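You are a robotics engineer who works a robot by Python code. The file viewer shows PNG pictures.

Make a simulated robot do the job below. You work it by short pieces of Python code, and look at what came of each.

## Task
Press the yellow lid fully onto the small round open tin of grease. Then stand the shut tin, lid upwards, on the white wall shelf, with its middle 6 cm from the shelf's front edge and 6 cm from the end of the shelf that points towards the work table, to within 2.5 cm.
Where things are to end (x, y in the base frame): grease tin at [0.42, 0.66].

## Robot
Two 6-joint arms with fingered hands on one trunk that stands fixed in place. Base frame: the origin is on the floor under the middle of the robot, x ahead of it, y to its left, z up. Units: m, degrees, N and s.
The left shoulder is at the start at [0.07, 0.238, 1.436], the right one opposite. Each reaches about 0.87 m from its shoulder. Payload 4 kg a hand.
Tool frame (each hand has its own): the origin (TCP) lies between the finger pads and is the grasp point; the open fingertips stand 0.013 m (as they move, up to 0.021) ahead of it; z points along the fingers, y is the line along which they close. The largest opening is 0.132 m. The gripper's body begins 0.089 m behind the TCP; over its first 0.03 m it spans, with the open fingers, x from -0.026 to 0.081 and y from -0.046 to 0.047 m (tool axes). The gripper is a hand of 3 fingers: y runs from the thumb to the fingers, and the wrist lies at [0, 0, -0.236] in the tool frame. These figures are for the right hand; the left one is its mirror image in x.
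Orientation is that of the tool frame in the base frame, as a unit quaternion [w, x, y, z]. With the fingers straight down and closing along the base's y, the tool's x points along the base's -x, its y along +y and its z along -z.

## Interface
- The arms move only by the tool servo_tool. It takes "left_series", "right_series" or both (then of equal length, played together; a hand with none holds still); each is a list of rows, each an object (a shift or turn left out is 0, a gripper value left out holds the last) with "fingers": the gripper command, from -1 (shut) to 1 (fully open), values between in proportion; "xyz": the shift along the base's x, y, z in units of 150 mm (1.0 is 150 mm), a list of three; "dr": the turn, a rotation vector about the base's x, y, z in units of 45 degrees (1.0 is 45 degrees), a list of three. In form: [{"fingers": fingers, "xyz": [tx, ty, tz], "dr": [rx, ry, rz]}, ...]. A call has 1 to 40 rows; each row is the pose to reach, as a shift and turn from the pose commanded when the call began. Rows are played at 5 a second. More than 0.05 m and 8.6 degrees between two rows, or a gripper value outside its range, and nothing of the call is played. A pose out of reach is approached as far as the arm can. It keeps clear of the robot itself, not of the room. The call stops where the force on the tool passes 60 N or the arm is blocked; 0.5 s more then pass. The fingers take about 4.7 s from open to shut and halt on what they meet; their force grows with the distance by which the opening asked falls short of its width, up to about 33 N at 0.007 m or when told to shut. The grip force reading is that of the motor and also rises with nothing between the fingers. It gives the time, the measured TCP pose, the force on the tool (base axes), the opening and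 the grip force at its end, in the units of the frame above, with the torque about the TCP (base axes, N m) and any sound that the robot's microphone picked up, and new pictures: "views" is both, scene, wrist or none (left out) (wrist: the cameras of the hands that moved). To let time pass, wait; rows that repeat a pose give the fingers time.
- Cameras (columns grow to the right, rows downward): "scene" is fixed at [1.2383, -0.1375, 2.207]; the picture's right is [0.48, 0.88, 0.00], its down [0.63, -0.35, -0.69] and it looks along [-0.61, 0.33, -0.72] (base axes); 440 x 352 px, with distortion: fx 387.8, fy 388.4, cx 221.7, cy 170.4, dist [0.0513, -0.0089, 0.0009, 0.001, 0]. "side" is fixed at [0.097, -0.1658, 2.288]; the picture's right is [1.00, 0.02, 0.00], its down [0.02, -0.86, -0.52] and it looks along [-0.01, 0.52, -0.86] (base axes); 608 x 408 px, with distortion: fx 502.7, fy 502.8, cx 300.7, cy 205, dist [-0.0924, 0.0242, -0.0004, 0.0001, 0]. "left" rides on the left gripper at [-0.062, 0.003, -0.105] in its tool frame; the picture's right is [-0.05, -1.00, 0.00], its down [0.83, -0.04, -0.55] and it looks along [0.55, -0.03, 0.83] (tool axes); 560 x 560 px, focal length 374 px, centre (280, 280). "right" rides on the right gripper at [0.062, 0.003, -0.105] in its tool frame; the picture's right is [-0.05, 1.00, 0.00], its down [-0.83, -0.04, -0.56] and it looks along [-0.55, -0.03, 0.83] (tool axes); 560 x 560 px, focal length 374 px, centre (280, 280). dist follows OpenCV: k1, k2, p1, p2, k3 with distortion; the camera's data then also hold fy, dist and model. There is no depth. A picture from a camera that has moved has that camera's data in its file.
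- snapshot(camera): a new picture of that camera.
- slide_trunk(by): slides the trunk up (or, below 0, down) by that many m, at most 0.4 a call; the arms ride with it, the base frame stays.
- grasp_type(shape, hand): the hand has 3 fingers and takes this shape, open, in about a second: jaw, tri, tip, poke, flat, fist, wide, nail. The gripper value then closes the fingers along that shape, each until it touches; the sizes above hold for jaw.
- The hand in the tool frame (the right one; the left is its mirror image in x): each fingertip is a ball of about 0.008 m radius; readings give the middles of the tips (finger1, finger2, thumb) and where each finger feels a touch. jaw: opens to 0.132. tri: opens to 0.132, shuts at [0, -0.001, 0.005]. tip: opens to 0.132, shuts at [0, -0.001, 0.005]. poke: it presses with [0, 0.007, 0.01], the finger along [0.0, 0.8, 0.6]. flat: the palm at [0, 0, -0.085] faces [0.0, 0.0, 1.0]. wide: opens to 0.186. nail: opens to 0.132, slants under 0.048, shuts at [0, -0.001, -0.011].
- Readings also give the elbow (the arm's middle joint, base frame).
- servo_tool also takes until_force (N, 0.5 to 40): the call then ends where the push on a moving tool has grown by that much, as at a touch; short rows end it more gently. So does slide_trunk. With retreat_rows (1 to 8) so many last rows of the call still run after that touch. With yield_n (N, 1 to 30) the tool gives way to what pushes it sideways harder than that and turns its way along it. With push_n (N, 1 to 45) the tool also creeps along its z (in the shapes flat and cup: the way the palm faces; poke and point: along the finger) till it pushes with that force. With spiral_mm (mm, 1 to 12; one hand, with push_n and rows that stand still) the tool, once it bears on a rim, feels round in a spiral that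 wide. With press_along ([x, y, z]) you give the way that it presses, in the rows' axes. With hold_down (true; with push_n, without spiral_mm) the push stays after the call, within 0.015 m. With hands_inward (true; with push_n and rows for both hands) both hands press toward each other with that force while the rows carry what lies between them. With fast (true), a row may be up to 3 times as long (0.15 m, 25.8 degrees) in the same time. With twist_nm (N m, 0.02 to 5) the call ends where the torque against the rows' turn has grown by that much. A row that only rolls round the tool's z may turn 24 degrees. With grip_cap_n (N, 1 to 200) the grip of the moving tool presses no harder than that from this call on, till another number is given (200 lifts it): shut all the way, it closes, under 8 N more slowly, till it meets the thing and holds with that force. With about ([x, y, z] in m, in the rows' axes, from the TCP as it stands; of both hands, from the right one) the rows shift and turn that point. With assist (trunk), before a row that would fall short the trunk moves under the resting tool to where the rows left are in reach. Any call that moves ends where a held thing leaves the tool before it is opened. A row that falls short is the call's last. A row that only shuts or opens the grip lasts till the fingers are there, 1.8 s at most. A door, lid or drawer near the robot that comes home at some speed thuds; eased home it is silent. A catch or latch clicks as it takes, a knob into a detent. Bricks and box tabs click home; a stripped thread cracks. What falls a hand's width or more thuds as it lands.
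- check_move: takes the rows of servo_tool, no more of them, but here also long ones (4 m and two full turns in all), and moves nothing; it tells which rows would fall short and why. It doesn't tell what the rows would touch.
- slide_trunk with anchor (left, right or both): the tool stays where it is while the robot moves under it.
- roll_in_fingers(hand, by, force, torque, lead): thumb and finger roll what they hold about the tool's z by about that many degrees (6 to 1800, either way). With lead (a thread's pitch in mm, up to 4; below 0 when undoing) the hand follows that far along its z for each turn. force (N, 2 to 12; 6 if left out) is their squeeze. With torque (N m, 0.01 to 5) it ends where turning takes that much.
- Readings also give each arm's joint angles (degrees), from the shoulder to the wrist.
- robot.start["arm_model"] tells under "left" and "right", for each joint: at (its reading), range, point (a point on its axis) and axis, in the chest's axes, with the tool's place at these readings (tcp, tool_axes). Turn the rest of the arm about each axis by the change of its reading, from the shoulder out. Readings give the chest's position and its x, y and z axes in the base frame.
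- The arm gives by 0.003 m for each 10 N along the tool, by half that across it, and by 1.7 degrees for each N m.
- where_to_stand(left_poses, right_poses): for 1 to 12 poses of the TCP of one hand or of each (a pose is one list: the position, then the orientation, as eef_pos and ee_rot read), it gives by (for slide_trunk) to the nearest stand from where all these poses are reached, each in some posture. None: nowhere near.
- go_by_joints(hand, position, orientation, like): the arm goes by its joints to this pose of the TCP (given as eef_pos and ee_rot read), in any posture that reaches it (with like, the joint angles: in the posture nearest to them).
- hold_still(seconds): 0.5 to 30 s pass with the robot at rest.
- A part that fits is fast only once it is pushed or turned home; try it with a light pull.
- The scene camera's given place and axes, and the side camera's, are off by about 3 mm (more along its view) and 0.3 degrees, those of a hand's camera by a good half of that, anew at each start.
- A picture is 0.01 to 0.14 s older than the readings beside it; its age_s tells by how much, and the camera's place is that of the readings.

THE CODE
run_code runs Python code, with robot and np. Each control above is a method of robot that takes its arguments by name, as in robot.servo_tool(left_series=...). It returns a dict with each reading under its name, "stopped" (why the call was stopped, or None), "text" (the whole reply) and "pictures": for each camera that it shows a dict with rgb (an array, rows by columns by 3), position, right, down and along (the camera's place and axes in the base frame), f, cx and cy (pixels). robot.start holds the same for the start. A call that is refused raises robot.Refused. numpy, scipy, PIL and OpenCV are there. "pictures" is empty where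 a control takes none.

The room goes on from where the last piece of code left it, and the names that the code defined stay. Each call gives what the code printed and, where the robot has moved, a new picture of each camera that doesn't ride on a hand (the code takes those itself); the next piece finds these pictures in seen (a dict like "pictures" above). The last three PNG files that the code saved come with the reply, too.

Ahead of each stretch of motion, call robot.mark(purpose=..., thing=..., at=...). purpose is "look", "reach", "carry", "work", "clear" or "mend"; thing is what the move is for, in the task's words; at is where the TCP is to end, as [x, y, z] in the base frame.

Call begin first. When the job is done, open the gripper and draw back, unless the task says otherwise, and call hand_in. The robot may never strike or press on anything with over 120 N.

Request:
begin()

```text
The code runs in /workdir/runs/start0.
time_s: 0.0
left_eef_pos: [0.3955, 0.4954, 1.545]
left_ee_rot: [-0.001, 0.0, 1.0, 0.0]
left_wrist_force: [-0.1, -0.7, -0.2]
left_wrist_torque: [0.01, -0.01, -0.01]
left_finger_gap: 0.132
left_grip_force: 0.1
left_shape: jaw
left_fingertips: [[-0.0117, 0.0735, 0.005], [0.0125, 0.0741, 0.0056], [0.0, -0.0753, 0.0042]]
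left_joint angles: [1.4, 142.8, 0.0, 76.2, -38.3, 102.3, -98.5]
left_elbow: [0.0932, 0.4331, 1.6912]
right_eef_pos: [0.6562, -0.2364, 1.1579]
right_ee_rot: [-0.001, 0.0, 1.0, -0.001]
right_wrist_force: [-0.2, 0.2, -0.3]
right_wrist_torque: [-0.01, -0.01, -0.02]
right_finger_gap: 0.132
right_grip_force: 0.0
right_shape: jaw
right_fingertips: [[0.0127, 0.0735, 0.0049], [-0.0115, 0.0733, 0.0046], [-0.0002, -0.0752, 0.0046]]
right_joint angles: [57.3, 0.0, 0.0, 58.4, 0.0, -115.6, -90.0]
right_elbow: [0.3566, -0.2409, 1.289]
trunk travel left (down, up): [-0.882, 0.058]
chest position: [0.0044, 0.0011, 1.4363]
chest axes: [[1.0, 0.0, -0.0027], [0.0, 1.0, -0.0009], [0.0027, 0.0009, 1.0]]
at 0 s; pictures: scene, side
```

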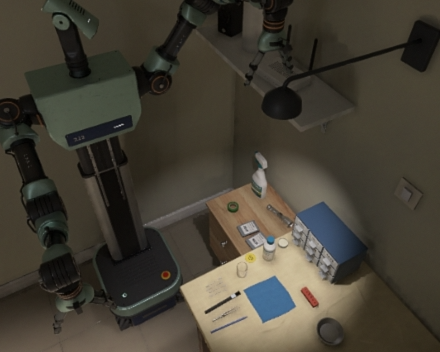

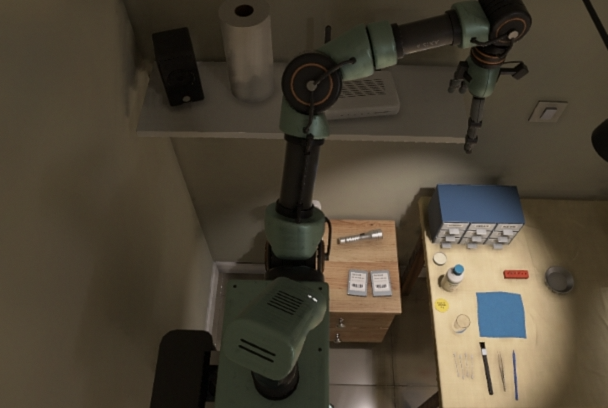

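```python
from PIL import Image
import cv2, json
print({k:v for k,v in robot.start.items() if k not in('pictures','text')})
P=robot.start['pictures']
for k,v in P.items():
    print(k,{a:b for a,b in v.items() if a!='rgb'})
def save(im,name,crop=None,s=1):
    if crop: im=im[crop[1]:crop[3],crop[0]:crop[2]]
    im=cv2.resize(im,None,fx=s,fy=s,interpolation=cv2.INTER_CUBIC)
    Image.fromarray(im).save(name)
save(P['scene']['rgb'],'a.png',None,3)
save(P['side']['rgb'],'b.png',None,2.5)
save(P['side']['rgb'],'c.png',(410,220,608,408),6)
```

```text
{'stopped': None, 'time_s': 0.0, 'left_eef_pos': [0.3955, 0.4954, 1.545], 'left_ee_rot': [-0.001, 0.0, 1.0, 0.0], 'left_wrist_force': [-0.1, -0.7, -0.2], 'left_wrist_torque': [0.01, -0.01, -0.01], 'left_finger_gap': 0.132, 'left_grip_force': 0.1, 'left_shape': 'jaw', 'left_fingertips': [[-0.0117, 0.0735, 0.005], [0.0125, 0.0741, 0.0056], [0.0, -0.0753, 0.0042]], 'left_joint angles': [1.4, 142.8, 0.0, 76.2, -38.3, 102.3, -98.5], 'left_elbow': [0.0932, 0.4331, 1.6912], 'right_eef_pos': [0.6562, -0.2364, 1.1579], 'right_ee_rot': [-0.001, 0.0, 1.0, -0.001], 'right_wrist_force': [-0.2, 0.2, -0.3], 'right_wrist_torque': [-0.01, -0.01, -0.02], 'right_finger_gap': 0.132, 'right_grip_force': 0.0, 'right_shape': 'jaw', 'right_fingertips': [[0.0127, 0.0735, 0.0049], [-0.0115, 0.0733, 0.0046], [-0.0002, -0.0752, 0.0046]], 'right_joint angles': [57.3, 0.0, 0.0, 58.4, 0.0, -115.6, -90.0], 'right_elbow': [0.3566, -0.2409, 1.289], 'trunk travel left (down, up)': [-0.882, 0.058], 'chest position': [0.0044, 0.0011, 1.4363], 'chest axes': [[1.0, 0.0, -0.0027], [0.0, 1.0, -0.0009], [0.0027, 0.0009, 1.0]], 'arm_model': {'left': {'at': [1.44, 142.76, 0.0, 76.21, -38.26, 102.26, -98.48], 'range': [[-66.0, 170.0], [-23.0, 147.0], [0.0, 0.0], [2.0, 144.0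], [-164.0, 164.0], [-115.0, 115.0], [-172.0, 172.0]], 'point': [[0.0661, 0.1666, 0.0008], [0.0661, 0.2364, 0.0008], [0.0639, 0.2945, 0.0774], [0.0889, 0.4302, 0.2569], [0.1785, 0.4623, 0.3017], [0.3857, 0.4932, 0.3483], [0.3859, 0.4932, 0.2933]], 'axis': [[0.0, -1.0, -0.0009], [0.9996, 0.0, 0.0279], [0.0, 0.0, 0.0], [0.0169, 0.7966, -0.6043], [-0.9655, -0.144, -0.2169], [-0.1476, 0.989, 0.0002], [-0.0045, -0.0009, 1.0]], 'slides': [False, False, False, False, False, False, False], 'tcp': [0.3867, 0.4934, 0.1119], 'tool_axes': [[-1.0, -0.0001, -0.0045], [-0.0001, 1.0, 0.0009], [0.0045, 0.0009, -1.0]]}, 'right': {'at': [57.32, -0.01, 0.0, 58.41, -0.02, -115.64, -90.01], 'range': [[-66.0, 170.0], [-23.0, 147.0], [0.0, 0.0], [2.0, 144.0], [-164.0, 164.0], [-115.0, 115.0], [-172.0, 172.0]], 'point': [[0.0661, -0.1691, 0.0005], [0.0661, -0.2389, 0.0004], [0.1471, -0.2389, -0.0513], [0.3524, -0.2388, -0.1467], [0.4563, -0.2388, -0.1295], [0.6493, -0.2388, -0.0359], [0.6495, -0.2388, -0.0909]], 'axis': [[0.0, -1.0, -0.0009], [-0.5376, 0.0007, -0.8432], [0.0, 0.0, 0.0], [0.0001, -1.0, -0.0009], [0.8997, -0.0003, 0.4366], [-0.0001, -1.0, -0.0006], [0.0044, 0.0006, -1.0]], 'slides': [False, False, False, False, False, False, False], 'tcp': [0.6503, -0.2387, -0.2722], 'tool_axes': [[-1.0, -0.0001, -0.0044], [-0.0001, 1.0, 0.0006], [0.0044, 0.0006, -1.0]]}}}
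scene {'position': array([ 1.2383, -0.1375,  2.207 ]), 'right': array([0.4798, 0.8774, 0.    ]), 'down': array([ 0.6328, -0.3461, -0.6926]), 'along': array([-0.6077,  0.3323, -0.7213]), 'f': 387.8, 'cx': 221.7, 'cy': 170.4, 'fy': 388.4, 'dist': array([ 0.0513, -0.0089,  0.0009,  0.001 ,  0.    ]), 'model': 'radial', 'age_s': 0.094}
right {'position': array([ 0.5937, -0.2332,  1.2664]), 'right': array([ 5.090e-02,  9.987e-01, -5.000e-04]), 'down': array([ 0.831 , -0.042 ,  0.5547]), 'along': array([ 0.554 , -0.0286, -0.832 ]), 'f': 373.6, 'cx': 280.0, 'cy': 280.0, 'age_s': 0.095}
left {'position': array([0.4567, 0.4999, 1.6506]), 'right': array([ 0.0514, -0.9986, -0.001 ]), 'down': array([-0.8303, -0.0433,  0.5556]), 'along': array([-0.555 , -0.0278, -0.8315]), 'f': 373.6, 'cx': 280.0, 'cy': 280.0, 'age_s': 0.101}
side {'position': array([ 0.097 , -0.1658,  2.288 ]), 'right': array([0.9997, 0.0227, 0.    ]), 'down': array([ 0.0195, -0.8551, -0.5181]), 'along': array([-0.0118,  0.518 , -0.8553]), 'f': 502.7, 'cx': 300.7, 'cy': 205.0, 'fy': 502.8, 'dist': array([-0.0924,  0.0242, -0.0004,  0.0001,  0.    ]), 'model': 'radial', 'age_s': 0.104}
at 0 s; pictures: a.png, b.png, c.png
```

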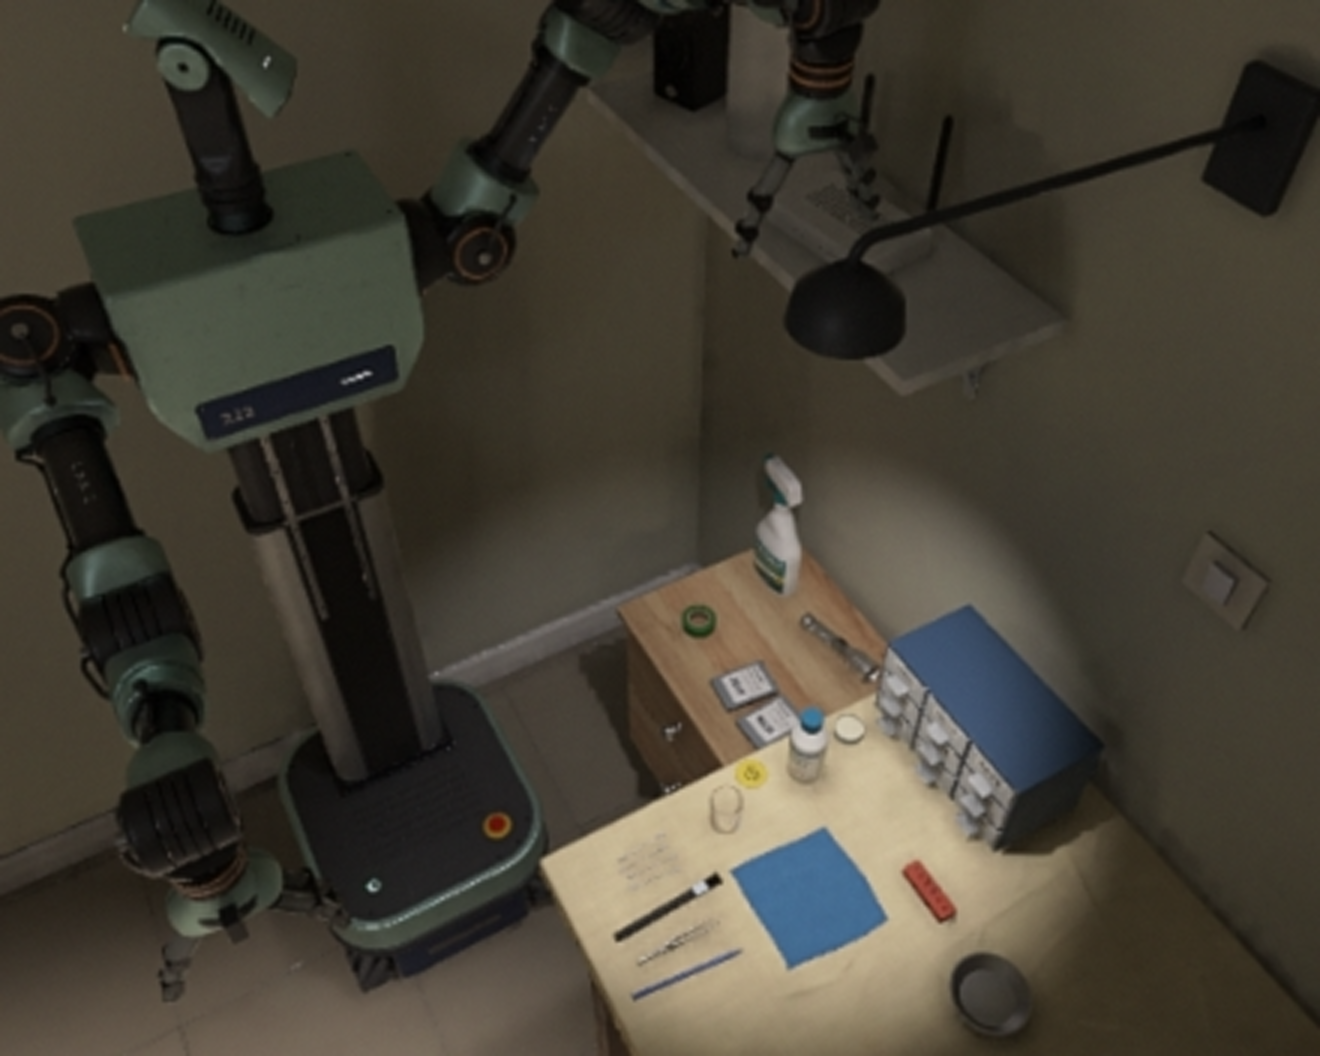

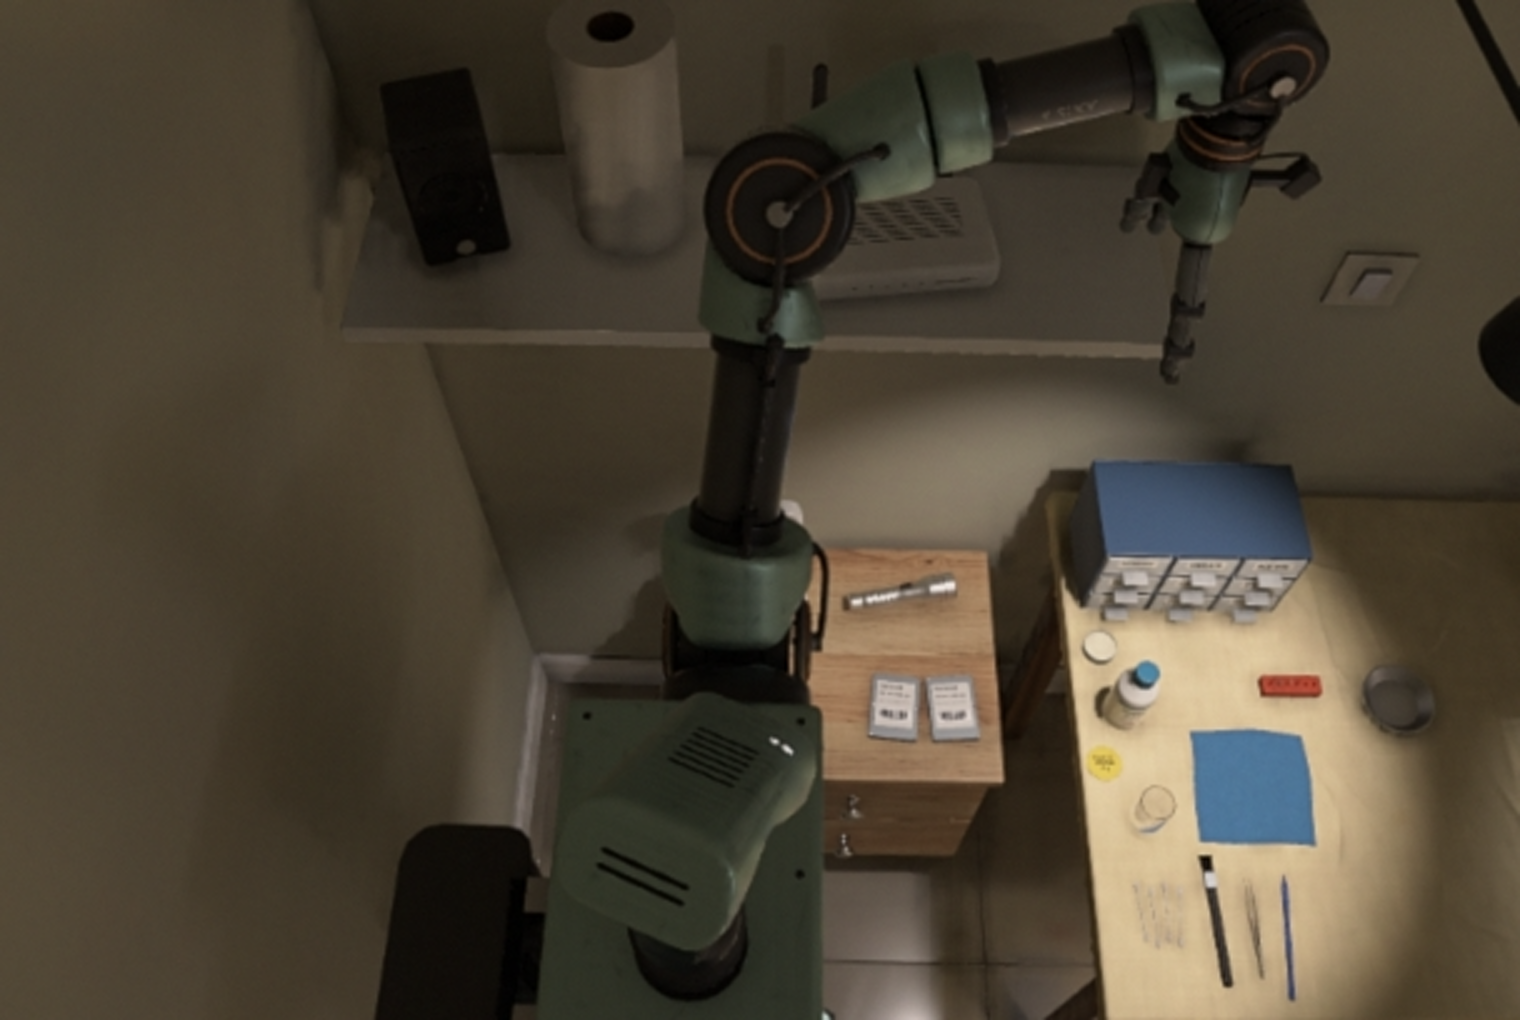

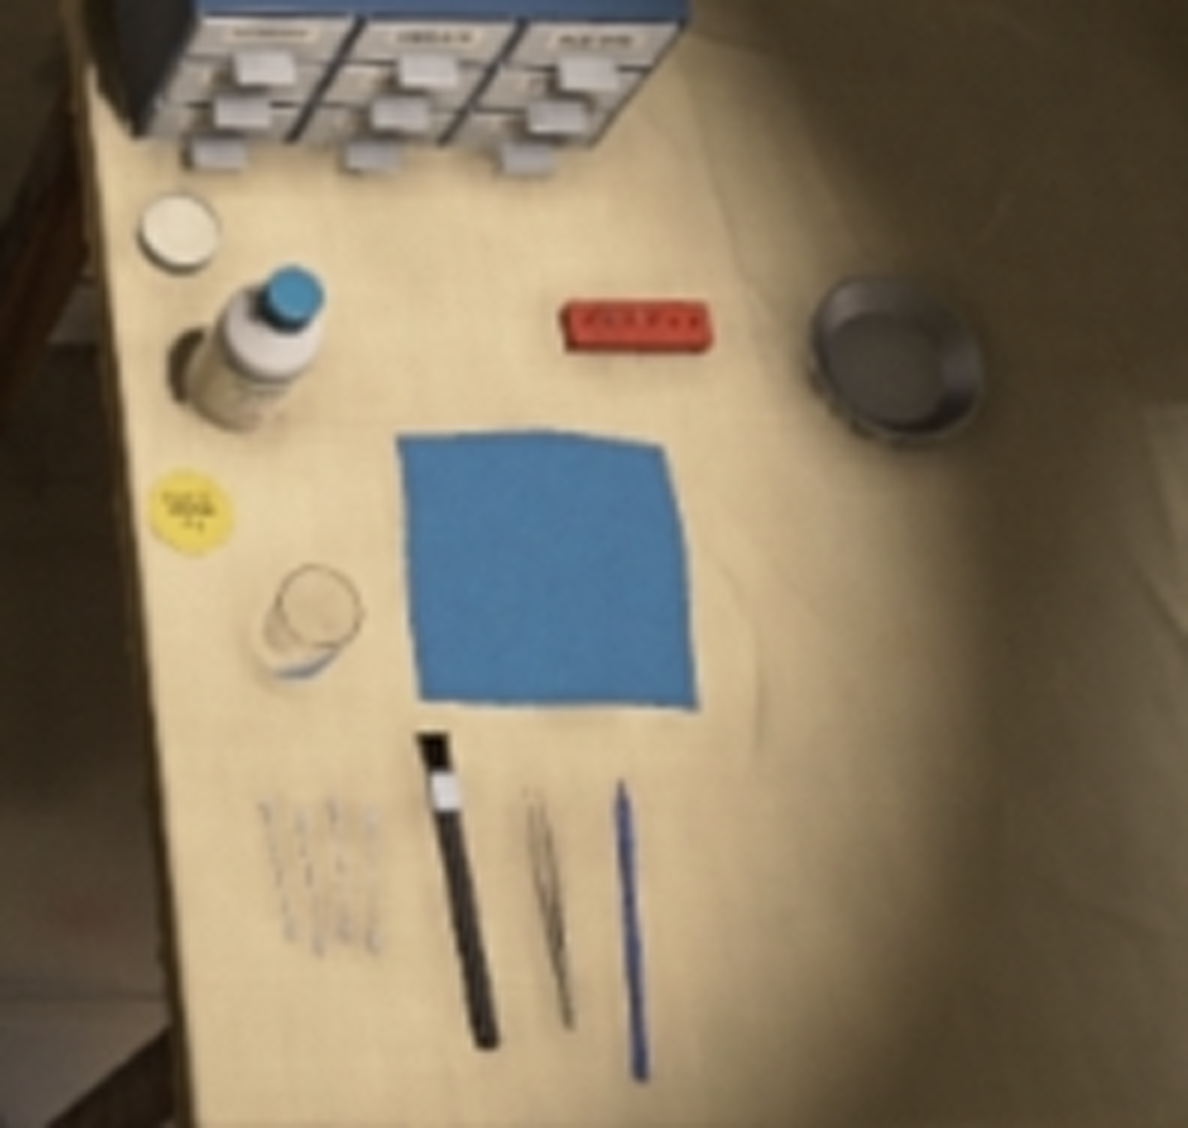

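```python
def ray(c,u,v):
    fx=c['f']; fy=c.get('fy',fx)
    K=np.array([[fx,0,c['cx']],[0,fy,c['cy']],[0,0,1.]])
    d=np.array(c.get('dist',np.zeros(5)),float)
    p=cv2.undistortPoints(np.array([[[u,v]]],float),K,d)[0,0]
    r=p[0]*np.array(c['right'])+p[1]*np.array(c['down'])+np.array(c['along'])
    return np.array(c['position'],float),r/np.linalg.norm(r)
def proj(c,X):
    X=np.atleast_2d(X)-np.array(c['position'])
    Xc=np.stack([X@c['right'],X@c['down'],X@c['along']],1)
    fx=c['f']; fy=c.get('fy',fx)
    K=np.array([[fx,0,c['cx']],[0,fy,c['cy']],[0,0,1.]])
    d=np.array(c.get('dist',np.zeros(5)),float)
    return cv2.projectPoints(Xc,np.zeros(3),np.zeros(3),K,d)[0][:,0]
def tri(*obs):
    A=np.zeros((3,3));b=np.zeros(3);R=[]
    for c,u,v in obs:
        o,r=ray(c,u,v);M=np.eye(3)-np.outer(r,r);A+=M;b+=M@o;R.append((o,M))
    X=np.linalg.solve(A,b)
    return X.round(4),[round(float(np.linalg.norm(M@(X-o))),4) for o,M in R]
def onz(c,u,v,z):
    o,r=ray(c,u,v);return o+r*(z-o[2])/r[2]
S=P['scene'];D=P['side']
def sc(u,v): return (S,(u+.5)/3-.5,(v+.5)/3-.5)
def sd(u,v): return (D,(u+.5)/2.5-.5,(v+.5)/2.5-.5)
def sz(u,v): return (D,410+(u+.5)/6-.5,220+(v+.5)/6-.5)
print('lid',tri(sc(751,773),sz(191,511)))
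print('tin',tri(sc(850,728),sz(179,230)))
print('bottle cap',tri(sc(812,718),sz(294,293)))
print('glass top',tri(sc(727,800),sz(318,607)))
print('cloth',tri(sc(732,872),sz(420,696)),tri(sc(824,828),sz(398,436)),tri(sc(887,918),sz(662,447)),tri(sc(789,968),sz(697,709)))
print('box top',tri(sc(889,642),sd(1106,557)),tri(sc(968,605),sd(1093,461)),tri(sc(1102,745),sd(1291,466)),tri(sc(1015,790),sd(1311,559)))
print('shelf',tri(sc(1066,318),sd(1150,168)))
save(P['left']['rgb'],'a.png',None,2)
save(P['right']['rgb'],'b.png',None,2)
save(P['scene']['rgb'],'c.png',(220,190,340,300),9)
```

```text
lid (array([0.531 , 0.388 , 0.7732]), [0.0032, 0.0032])
tin (array([0.5405, 0.5481, 0.7821]), [0.003, 0.003])
bottle cap (array([0.5608, 0.4575, 0.8991]), [0.0037, 0.0037])
glass top (array([0.5756, 0.3196, 0.8241]), [0.0027, 0.0027])
cloth (array([0.6418, 0.2908, 0.7665]), [0.0034, 0.0034]) (array([0.6491, 0.4315, 0.7719]), [0.0038, 0.0038]) (array([0.7924, 0.4274, 0.7758]), [0.0017, 0.0017]) (array([0.7854, 0.2846, 0.772 ]), [0.0017, 0.0017])
box top (array([0.5217, 0.605 , 0.9245]), [0.0009, 0.0009]) (array([0.5213, 0.7446, 0.9257]), [0.0039, 0.0039]) (array([0.7842, 0.7428, 0.9293]), [0.0024, 0.0024]) (array([0.7823, 0.6034, 0.9288]), [0.0021, 0.0021])
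shelf (array([0.4856, 0.8091, 1.377 ]), [0.0028, 0.0028])
at 0 s; pictures: a.png, b.png, c.png
```

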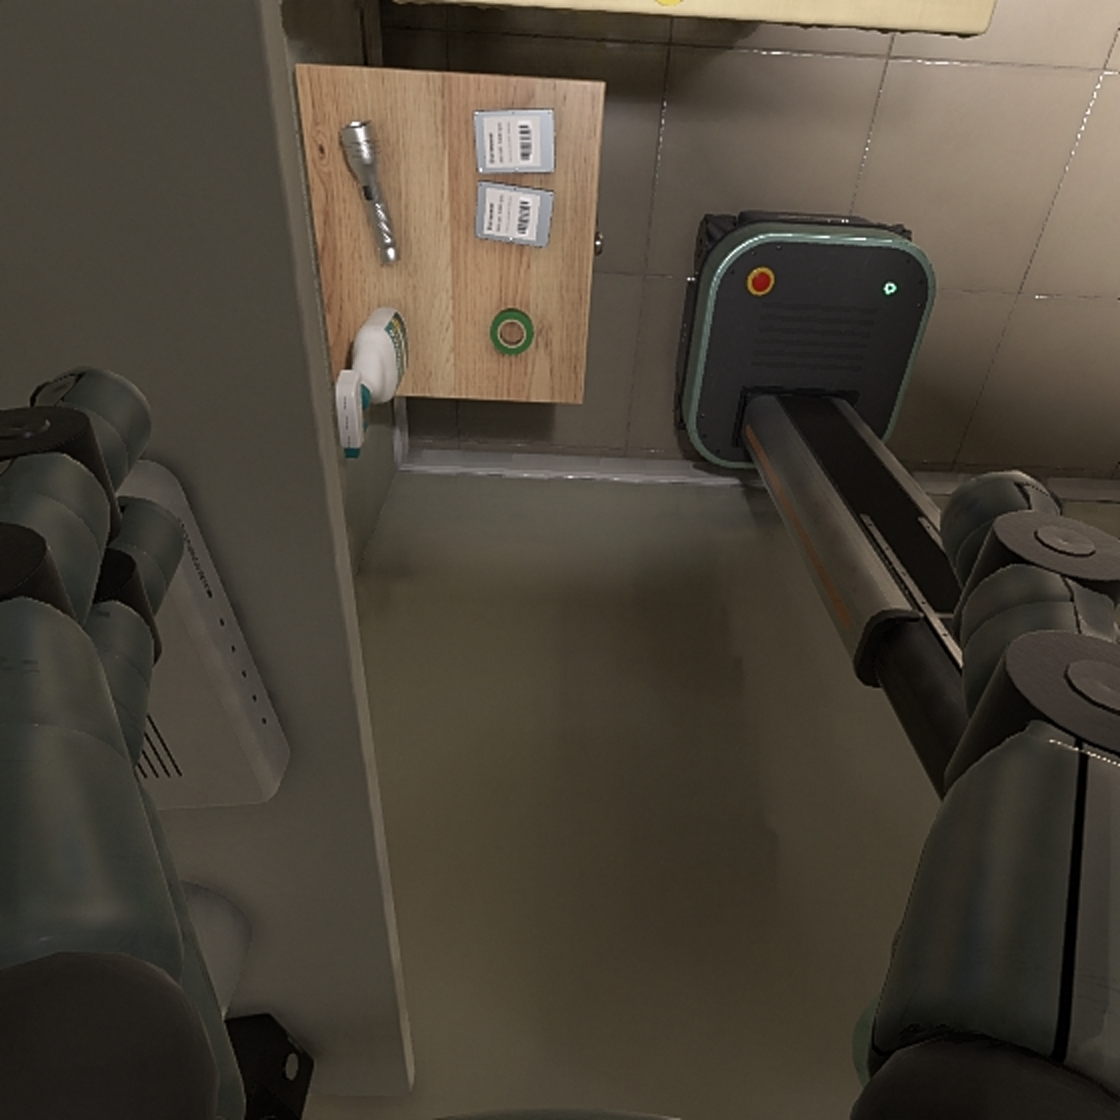

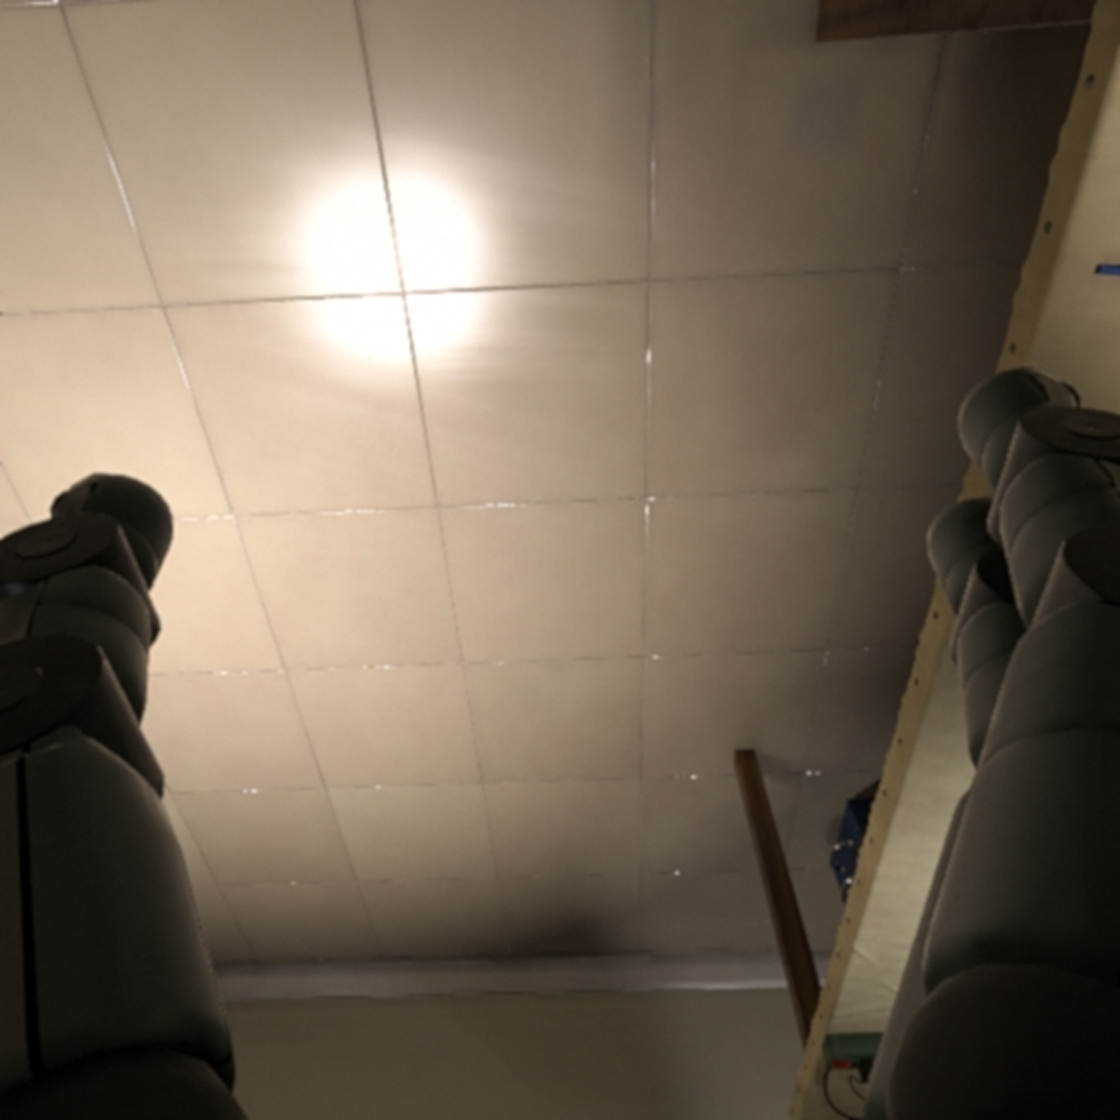

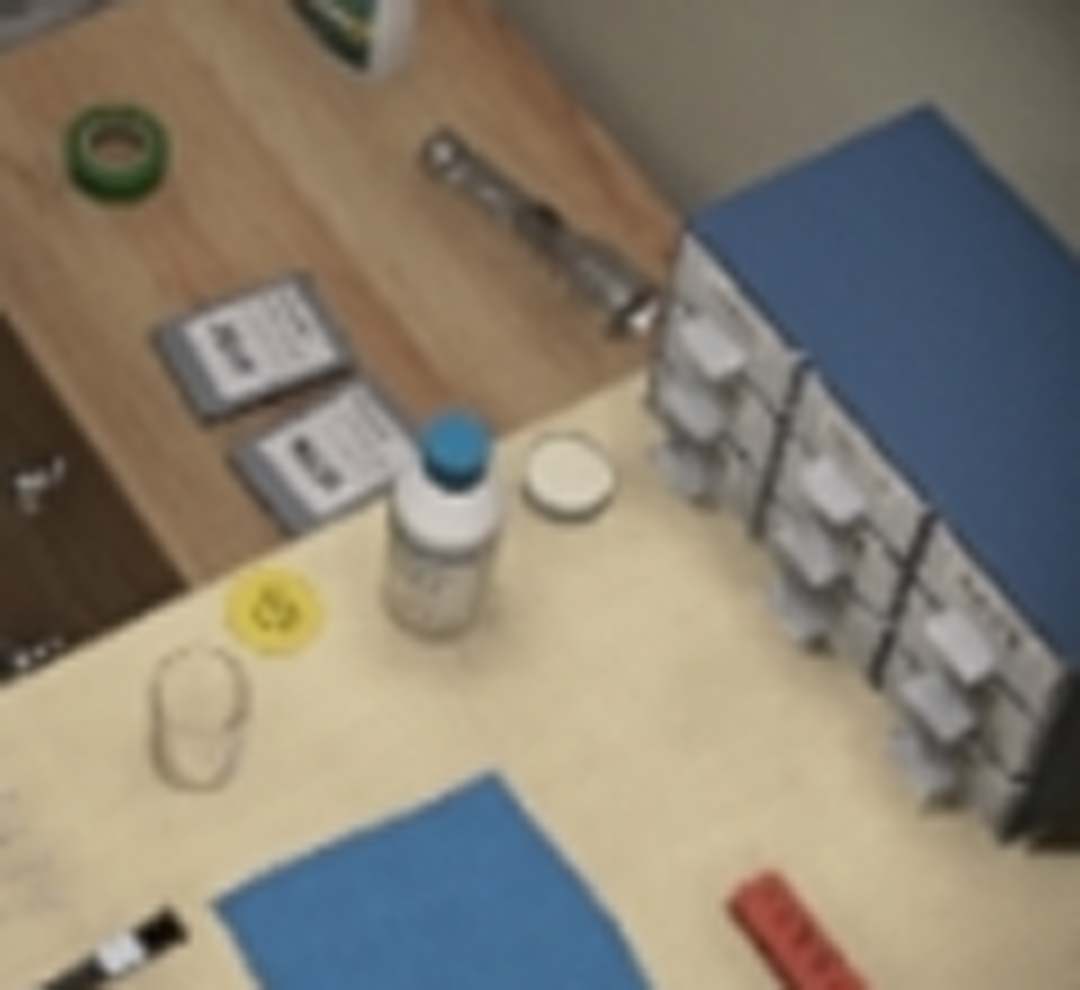

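```python
L0=P['left']
print('table corner',onz(*sc(541,862),0.77), onz(*sz(195,1120),0.77),onz(*sz(88,100),0.77))
print('table in left cam',onz(L0,990/2,30/2,0.77),onz(L0,400/2,2/2,0.77),onz(L0,668/2,5/2,0.775))
for z in (1.35,1.37,1.39):
    print(z,'shelf front side',onz(*sd(343,327),z).round(3),onz(*sd(1160,345),z).round(3),'scene',onz(*sc(903,381),z).round(3),onz(*sc(1066,318),z).round(3),onz(*sc(590,88),z).round(3),'left',onz(L0,262/2,5/2,z).round(3),onz(L0,405/2,1090/2,z).round(3))
o,r=ray(*sc(845,315))
for t in np.arange(0.7,1.2,0.05):
    X=o+r*t; print(X.round(3),(proj(D,X)*2.5).round(0), 'rad',round(60/3/387.8*t*(r@S['along']),3))
def bright(im,g=0.5): return (255*(im/255.)**g).astype(np.uint8)
save(bright(P['scene']['rgb']),'a.png',(180,0,440,150),5)
save(bright(P['side']['rgb']),'b.png',(330,0,608,200),5)
```

```text
table corner [0.51028199 0.07162729 0.77      ] [0.50034452 0.08240725 0.77      ] [0.50154473 0.6381306  0.77      ]
table in left cam [0.50232095 0.08927668 0.77      ] [0.49489438 0.65420545 0.77      ] [0.50536159 0.40140334 0.775     ]
1.35 shelf front side [-0.318  0.605  1.35 ] [0.471 0.6   1.35 ] scene [0.464 0.594 1.35 ] [0.463 0.836 1.35 ] [-0.343  0.592  1.35 ] left [0.467 0.597 1.35 ] [-0.337  0.602  1.35 ]
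1.37 shelf front side [-0.309  0.588  1.37 ] [0.463 0.584 1.37 ] scene [0.482 0.577 1.37 ] [0.481 0.813 1.37 ] [-0.306  0.575  1.37 ] left [0.466 0.591 1.37 ] [-0.284  0.595  1.37 ]
1.39 shelf front side [-0.301  0.572  1.39 ] [0.455 0.567 1.39 ] scene [0.5  0.56 1.39] [0.499 0.79  1.39 ] [-0.269  0.558  1.39 ] left [0.465 0.584 1.39 ] [-0.232  0.588  1.39 ]
[0.801 0.221 1.795] [[2093.  396.]] rad 0.035
[0.77  0.247 1.765] [[1969.  389.]] rad 0.038
[0.738 0.272 1.736] [[1860.  383.]] rad 0.04
[0.707 0.298 1.706] [[1761.  377.]] rad 0.043
[0.676 0.323 1.677] [[1670.  372.]] rad 0.045
[0.645 0.349 1.647] [[1587.  367.]] rad 0.048
[0.613 0.375 1.618] [[1510.  362.]] rad 0.05
[0.582 0.4   1.588] [[1438.  358.]] rad 0.053
[0.551 0.426 1.559] [[1372.  354.]] rad 0.055
[0.52  0.451 1.529] [[1310.  351.]] rad 0.058
at 0 s; pictures: a.png, b.png
```

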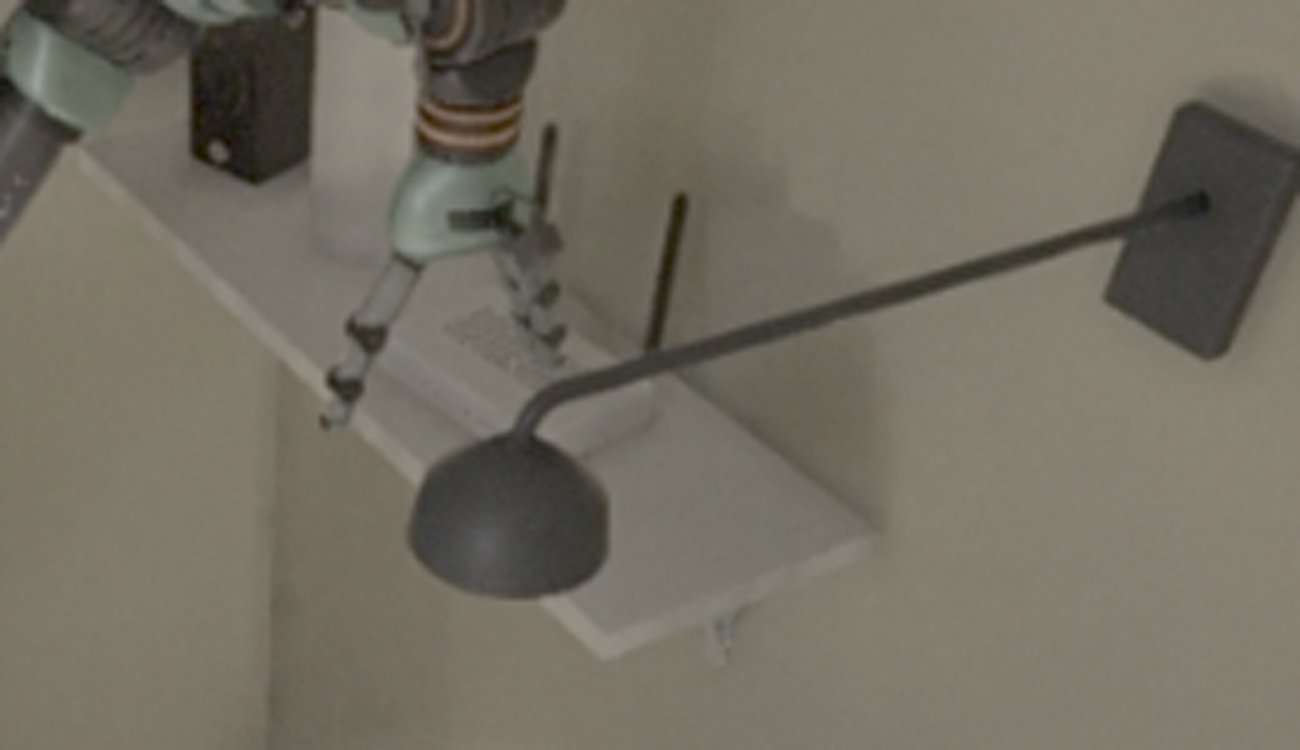

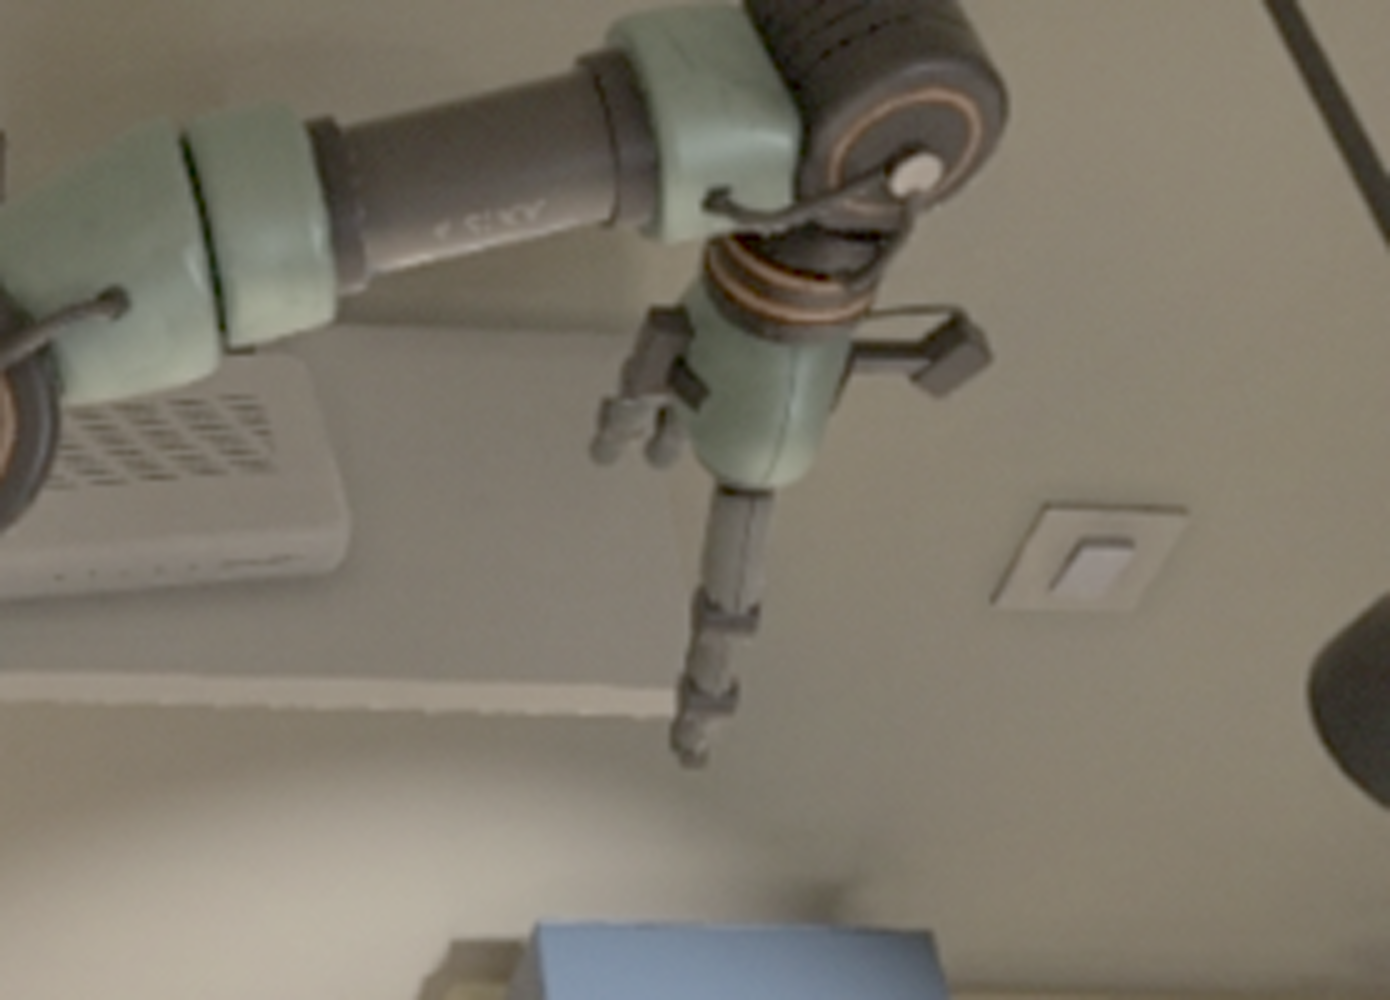

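```python
from scipy.spatial.transform import Rotation as Rot
from scipy.optimize import least_squares
AM=robot.start['arm_model']['left']
CH=np.array(robot.start['chest position']); CA=np.array(robot.start['chest axes']).T
def fk(q,dz=0):
    R=np.eye(3);t=np.zeros(3);pts=[]
    for i in range(7):
        p=np.array(AM['point'][i]);a=np.array(AM['axis'][i])
        pts.append(R@p+t)
        if i==2: continue
        Ri=Rot.from_rotvec(a/np.linalg.norm(a)*np.radians(q[i]-AM['at'][i])).as_matrix()
        t=t+R@(p-Ri@p);R=R@Ri
    W=lambda p:CA@p+CH+[0,0,dz]
    return W(R@np.array(AM['tcp'])+t),CA@R@np.array(AM['tool_axes']).T,[W(p) for p in pts]
q0=np.array(AM['at']);print(fk(q0)[:2])
Rdown=np.diag([-1.,1,-1])
def Ryaw(a): return Rot.from_euler('z',a,degrees=True).as_matrix()@Rdown   # camera points to azimuth a
def ik(p,R,qs,dz=0):
    def f(q):
        a,b,_=fk(q,dz);return np.r_[a-p,0.3*Rot.from_matrix(b@R.T).as_rotvec(),1e-6*(q-qs)]
    r=least_squares(f,qs);return r.x,np.linalg.norm(r.fun[:6])
def path(way,q,n=8,verbose=True):
    for A,B in zip(way[:-1],way[1:]):
        for s in np.linspace(0,1,n+1)[1:]:
            w=np.array(A)*(1-s)+np.array(B)*s
            q,e=ik(w[:3],Ryaw(w[3]),q,w[4])
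            ok=all(lo-1e-3<=x<=hi+1e-3 for x,(lo,hi) in zip(q,AM['range']))
            if verbose: print(w.round(3),q.round(0),'elbow',fk(q,w[4])[2][3].round(2),round(e,4),ok)
        print()
    return q
np.set_printoptions(suppress=True,linewidth=200)
q=path([[0.3955,0.4954,1.545,0,0],[0.45,0.42,1.40,-120,0],[0.45,0.42,0.98,-120,-0.42],[0.531,0.388,0.78,-150,-0.42],[0.54,0.548,0.78,-120,-0.42],[0.54,0.548,0.98,-120,-0.42]],q0,4)
q=path([[0.3955,0.4954,1.545,0,0],[0.42,0.66,1.37,-120,0]],q0,4)
```

```text
(array([0.39140213, 0.49460071, 1.54671185]), array([[-1.00001215e+00, -9.75700000e-05,  1.80000000e-03],
       [-1.04050000e-04,  1.00000081e+00,  0.00000000e+00],
       [-1.79991000e-03,  2.70000000e-07, -1.00001296e+00]]))
[  0.409   0.477   1.509 -30.      0.   ] [   0.  142.    0.   83.  -38.   96. -124.] elbow [0.1  0.43 1.69] 0.0 True
[  0.423   0.458   1.472 -60.      0.   ] [  -2.  142.   -0.   89.  -38.   89. -151.] elbow [0.11 0.43 1.69] 0.0 True
[  0.436   0.439   1.436 -90.      0.   ] [  -4.  143.   -0.   93.  -38.   83. -178.] elbow [0.12 0.43 1.69] 0.0 False
[   0.45    0.42    1.4  -120.      0.  ] [  -8.  144.    0.   97.  -37.   76. -206.] elbow [0.14 0.43 1.69] 0.0 False

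[   0.45     0.42     1.295 -120.      -0.105] [  -8.  144.    0.   97.  -37.   76. -206.] elbow [0.14 0.43 1.58] 0.0 False
[   0.45    0.42    1.19 -120.     -0.21] [  -8.  144.    0.   97.  -37.   76. -206.] elbow [0.14 0.43 1.48] 0.0 False
[   0.45     0.42     1.085 -120.      -0.315] [  -8.  144.    0.   97.  -37.   76. -206.] elbow [0.14 0.43 1.37] 0.0 False
[   0.45    0.42    0.98 -120.     -0.42] [  -8.  144.    0.   97.  -37.   76. -206.] elbow [0.14 0.43 1.27] 0.0 False

[   0.47     0.412    0.93  -127.5     -0.42 ] [ -15.  145.    0.   98.  -37.   68. -212.] elbow [0.17 0.42 1.26] 0.0 False
[   0.491    0.404    0.88  -135.      -0.42 ] [ -23.  147.    0.   98.  -35.   60. -220.] elbow [0.2  0.41 1.25] 0.0 False
[   0.511    0.396    0.83  -142.5     -0.42 ] [ -32.  150.    0.   96.  -32.   53. -229.] elbow [0.24 0.4  1.24] 0.0 False
[   0.531    0.388    0.78  -150.      -0.42 ] [ -41.  154.    0.   92.  -27.   47. -239.] elbow [0.28 0.38 1.21] 0.0 False

[   0.533    0.428    0.78  -142.5     -0.42 ] [ -42.  148.    0.   88.  -31.   50. -234.] elbow [0.28 0.41 1.2 ] 0.0 False
[   0.536    0.468    0.78  -135.      -0.42 ] [ -43.  144.    0.   82.  -32.   53. -231.] elbow [0.27 0.43 1.19] 0.0 False
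[   0.538    0.508    0.78  -127.5     -0.42 ] [ -46.  141.    0.   75.  -32.   56. -229.] elbow [0.27 0.44 1.17] 0.0 False
[   0.54     0.548    0.78  -120.      -0.42 ] [ -49.  139.    0.   67.  -30.   60. -227.] elbow [0.27 0.45 1.15] 0.0 False

[   0.54     0.548    0.83  -120.      -0.42 ] [ -43.  139.    0.   66.  -31.   66. -227.] elbow [0.26 0.45 1.17] 0.0 False
[   0.54     0.548    0.88  -120.      -0.42 ] [ -39.  140.    0.   64.  -31.   72. -227.] elbow [0.25 0.44 1.19] 0.0 False
[   0.54     0.548    0.93  -120.      -0.42 ] [ -37.  142.    0.   59.  -30.   79. -229.] elbow [0.25 0.43 1.2 ] 0.0 False
[   0.54     0.548    0.98  -120.      -0.42 ] [ -36.  145.    0.   52.  -28.   86. -231.] elbow [0.25 0.42 1.21] 0.0 False

[  0.402   0.537   1.501 -30.      0.   ] [  -0.  135.    0.   76.  -45.   99. -130.] elbow [0.1  0.46 1.66] 0.0 True
[  0.408   0.578   1.458 -60.      0.   ] [  -3.  129.    0.   74.  -52.   97. -162.] elbow [0.11 0.49 1.64] 0.0 True
[  0.414   0.619   1.414 -90.      0.   ] [  -7.  124.    0.   70.  -56.   94. -197.] elbow [0.12 0.5  1.61] 0.0 False
[   0.42    0.66    1.37 -120.      0.  ] [ -14.  121.   -0.   63.  -56.   90. -233.] elbow [0.14 0.51 1.59] 0.0 False
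at 0 s; pictures: none, as the robot has not moved
```

```python
def quat(R):
    x,y,z,w=Rot.from_matrix(R).as_quat();return [float(w),float(x),float(y),float(z)]
rng=np.random.default_rng(0)
lo=np.array(AM['range'])[:,0];hi=np.array(AM['range'])[:,1]
def allik(p,R,dz,N=60,tol=25):
    out=[]
    for k in range(N):
        q,e=ik(np.array(p),R,rng.uniform(lo,hi),dz)
        q=(q+180)%360-180
        if e<1e-3 and not any(np.abs(q-o).max()<1 for o in out) and np.all(q>lo-tol) and np.all(q<hi+tol): out.append(q)
    for q in out: print('   ',q.round(0),'elbow',fk(q,dz)[2][3].round(3),bool(np.all(q>=lo-1e-3) and np.all(q<=hi+1e-3)))
    return out
for nm,p,a,dz in [('lid',[0.531,0.388,0.78],265,-0.35),('lid up',[0.531,0.388,0.95],265,-0.35),('tin',[0.54,0.548,0.78],240,-0.35),('shelf',[0.42,0.66,1.365],240,0.055),('shelf up',[0.42,0.6,1.41],240,0.055)]:
    print(nm);allik(p,Ryaw(a),dz)
print(robot.where_to_stand(left_poses=[[0.531,0.388,0.78]+quat(Ryaw(265)),[0.54,0.548,0.78]+quat(Ryaw(240))])['text'])
```

```text
lid
    [  33.   26.    0.   91. -154.  124.  175.] elbow [0.254 0.377 0.862] False
    [-51. 154.   0.  91. 154. -39.  -4.] elbow [0.313 0.377 1.246] False
    [-51. 154.   0.  91. -26.  39. 175.] elbow [0.313 0.377 1.246] False
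    [  33.   26.    0.   91.   26. -124.   -5.] elbow [0.254 0.377 0.862] False
lid up
    [-31. 155.   0.  89. -25.  60. 175.] elbow [0.244 0.374 1.321] False
    [-31. 155.   0.  89. 155. -60.  -5.] elbow [0.244 0.374 1.321] False
tin
    [  42.   40.    0.   66. -149.  112.  133.] elbow [0.255 0.446 0.924] True
    [  42.   40.    0.   66.   32. -112.  -47.] elbow [0.255 0.446 0.924] True
    [-59. 140.   0.  65. -25.  52. 130.] elbow [0.294 0.446 1.188] True
    [-59. 140.   0.  66. 155. -52. -50.] elbow [0.294 0.446 1.188] True
shelf
    [-14. 114.  -0.  69. 117. -86. -49.] elbow [0.131 0.53  1.612] True
    [  49.   66.    0.   69. -131.  127.  125.] elbow [0.19  0.53  1.427] False
    [-14. 114.   0.  69. -63.  85. 130.] elbow [0.131 0.53  1.613] True
    [  49.   66.    0.   69.   49. -127.  -55.] elbow [0.189 0.53  1.427] False
shelf up
    [  53.   63.   -0.   80.   53. -137.  -44.] elbow [0.204 0.523 1.428] False
    [  53.   63.    0.   80. -127.  137.  136.] elbow [0.204 0.523 1.428] False
    [ -5. 117.   0.  80. 117. -90. -39.] elbow [0.113 0.523 1.634] True
    [ -5. 117.   0.  80. -63.  90. 141.] elbow [0.113 0.523 1.634] True
by: -0.2
at 0 s; pictures: scene, side
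```

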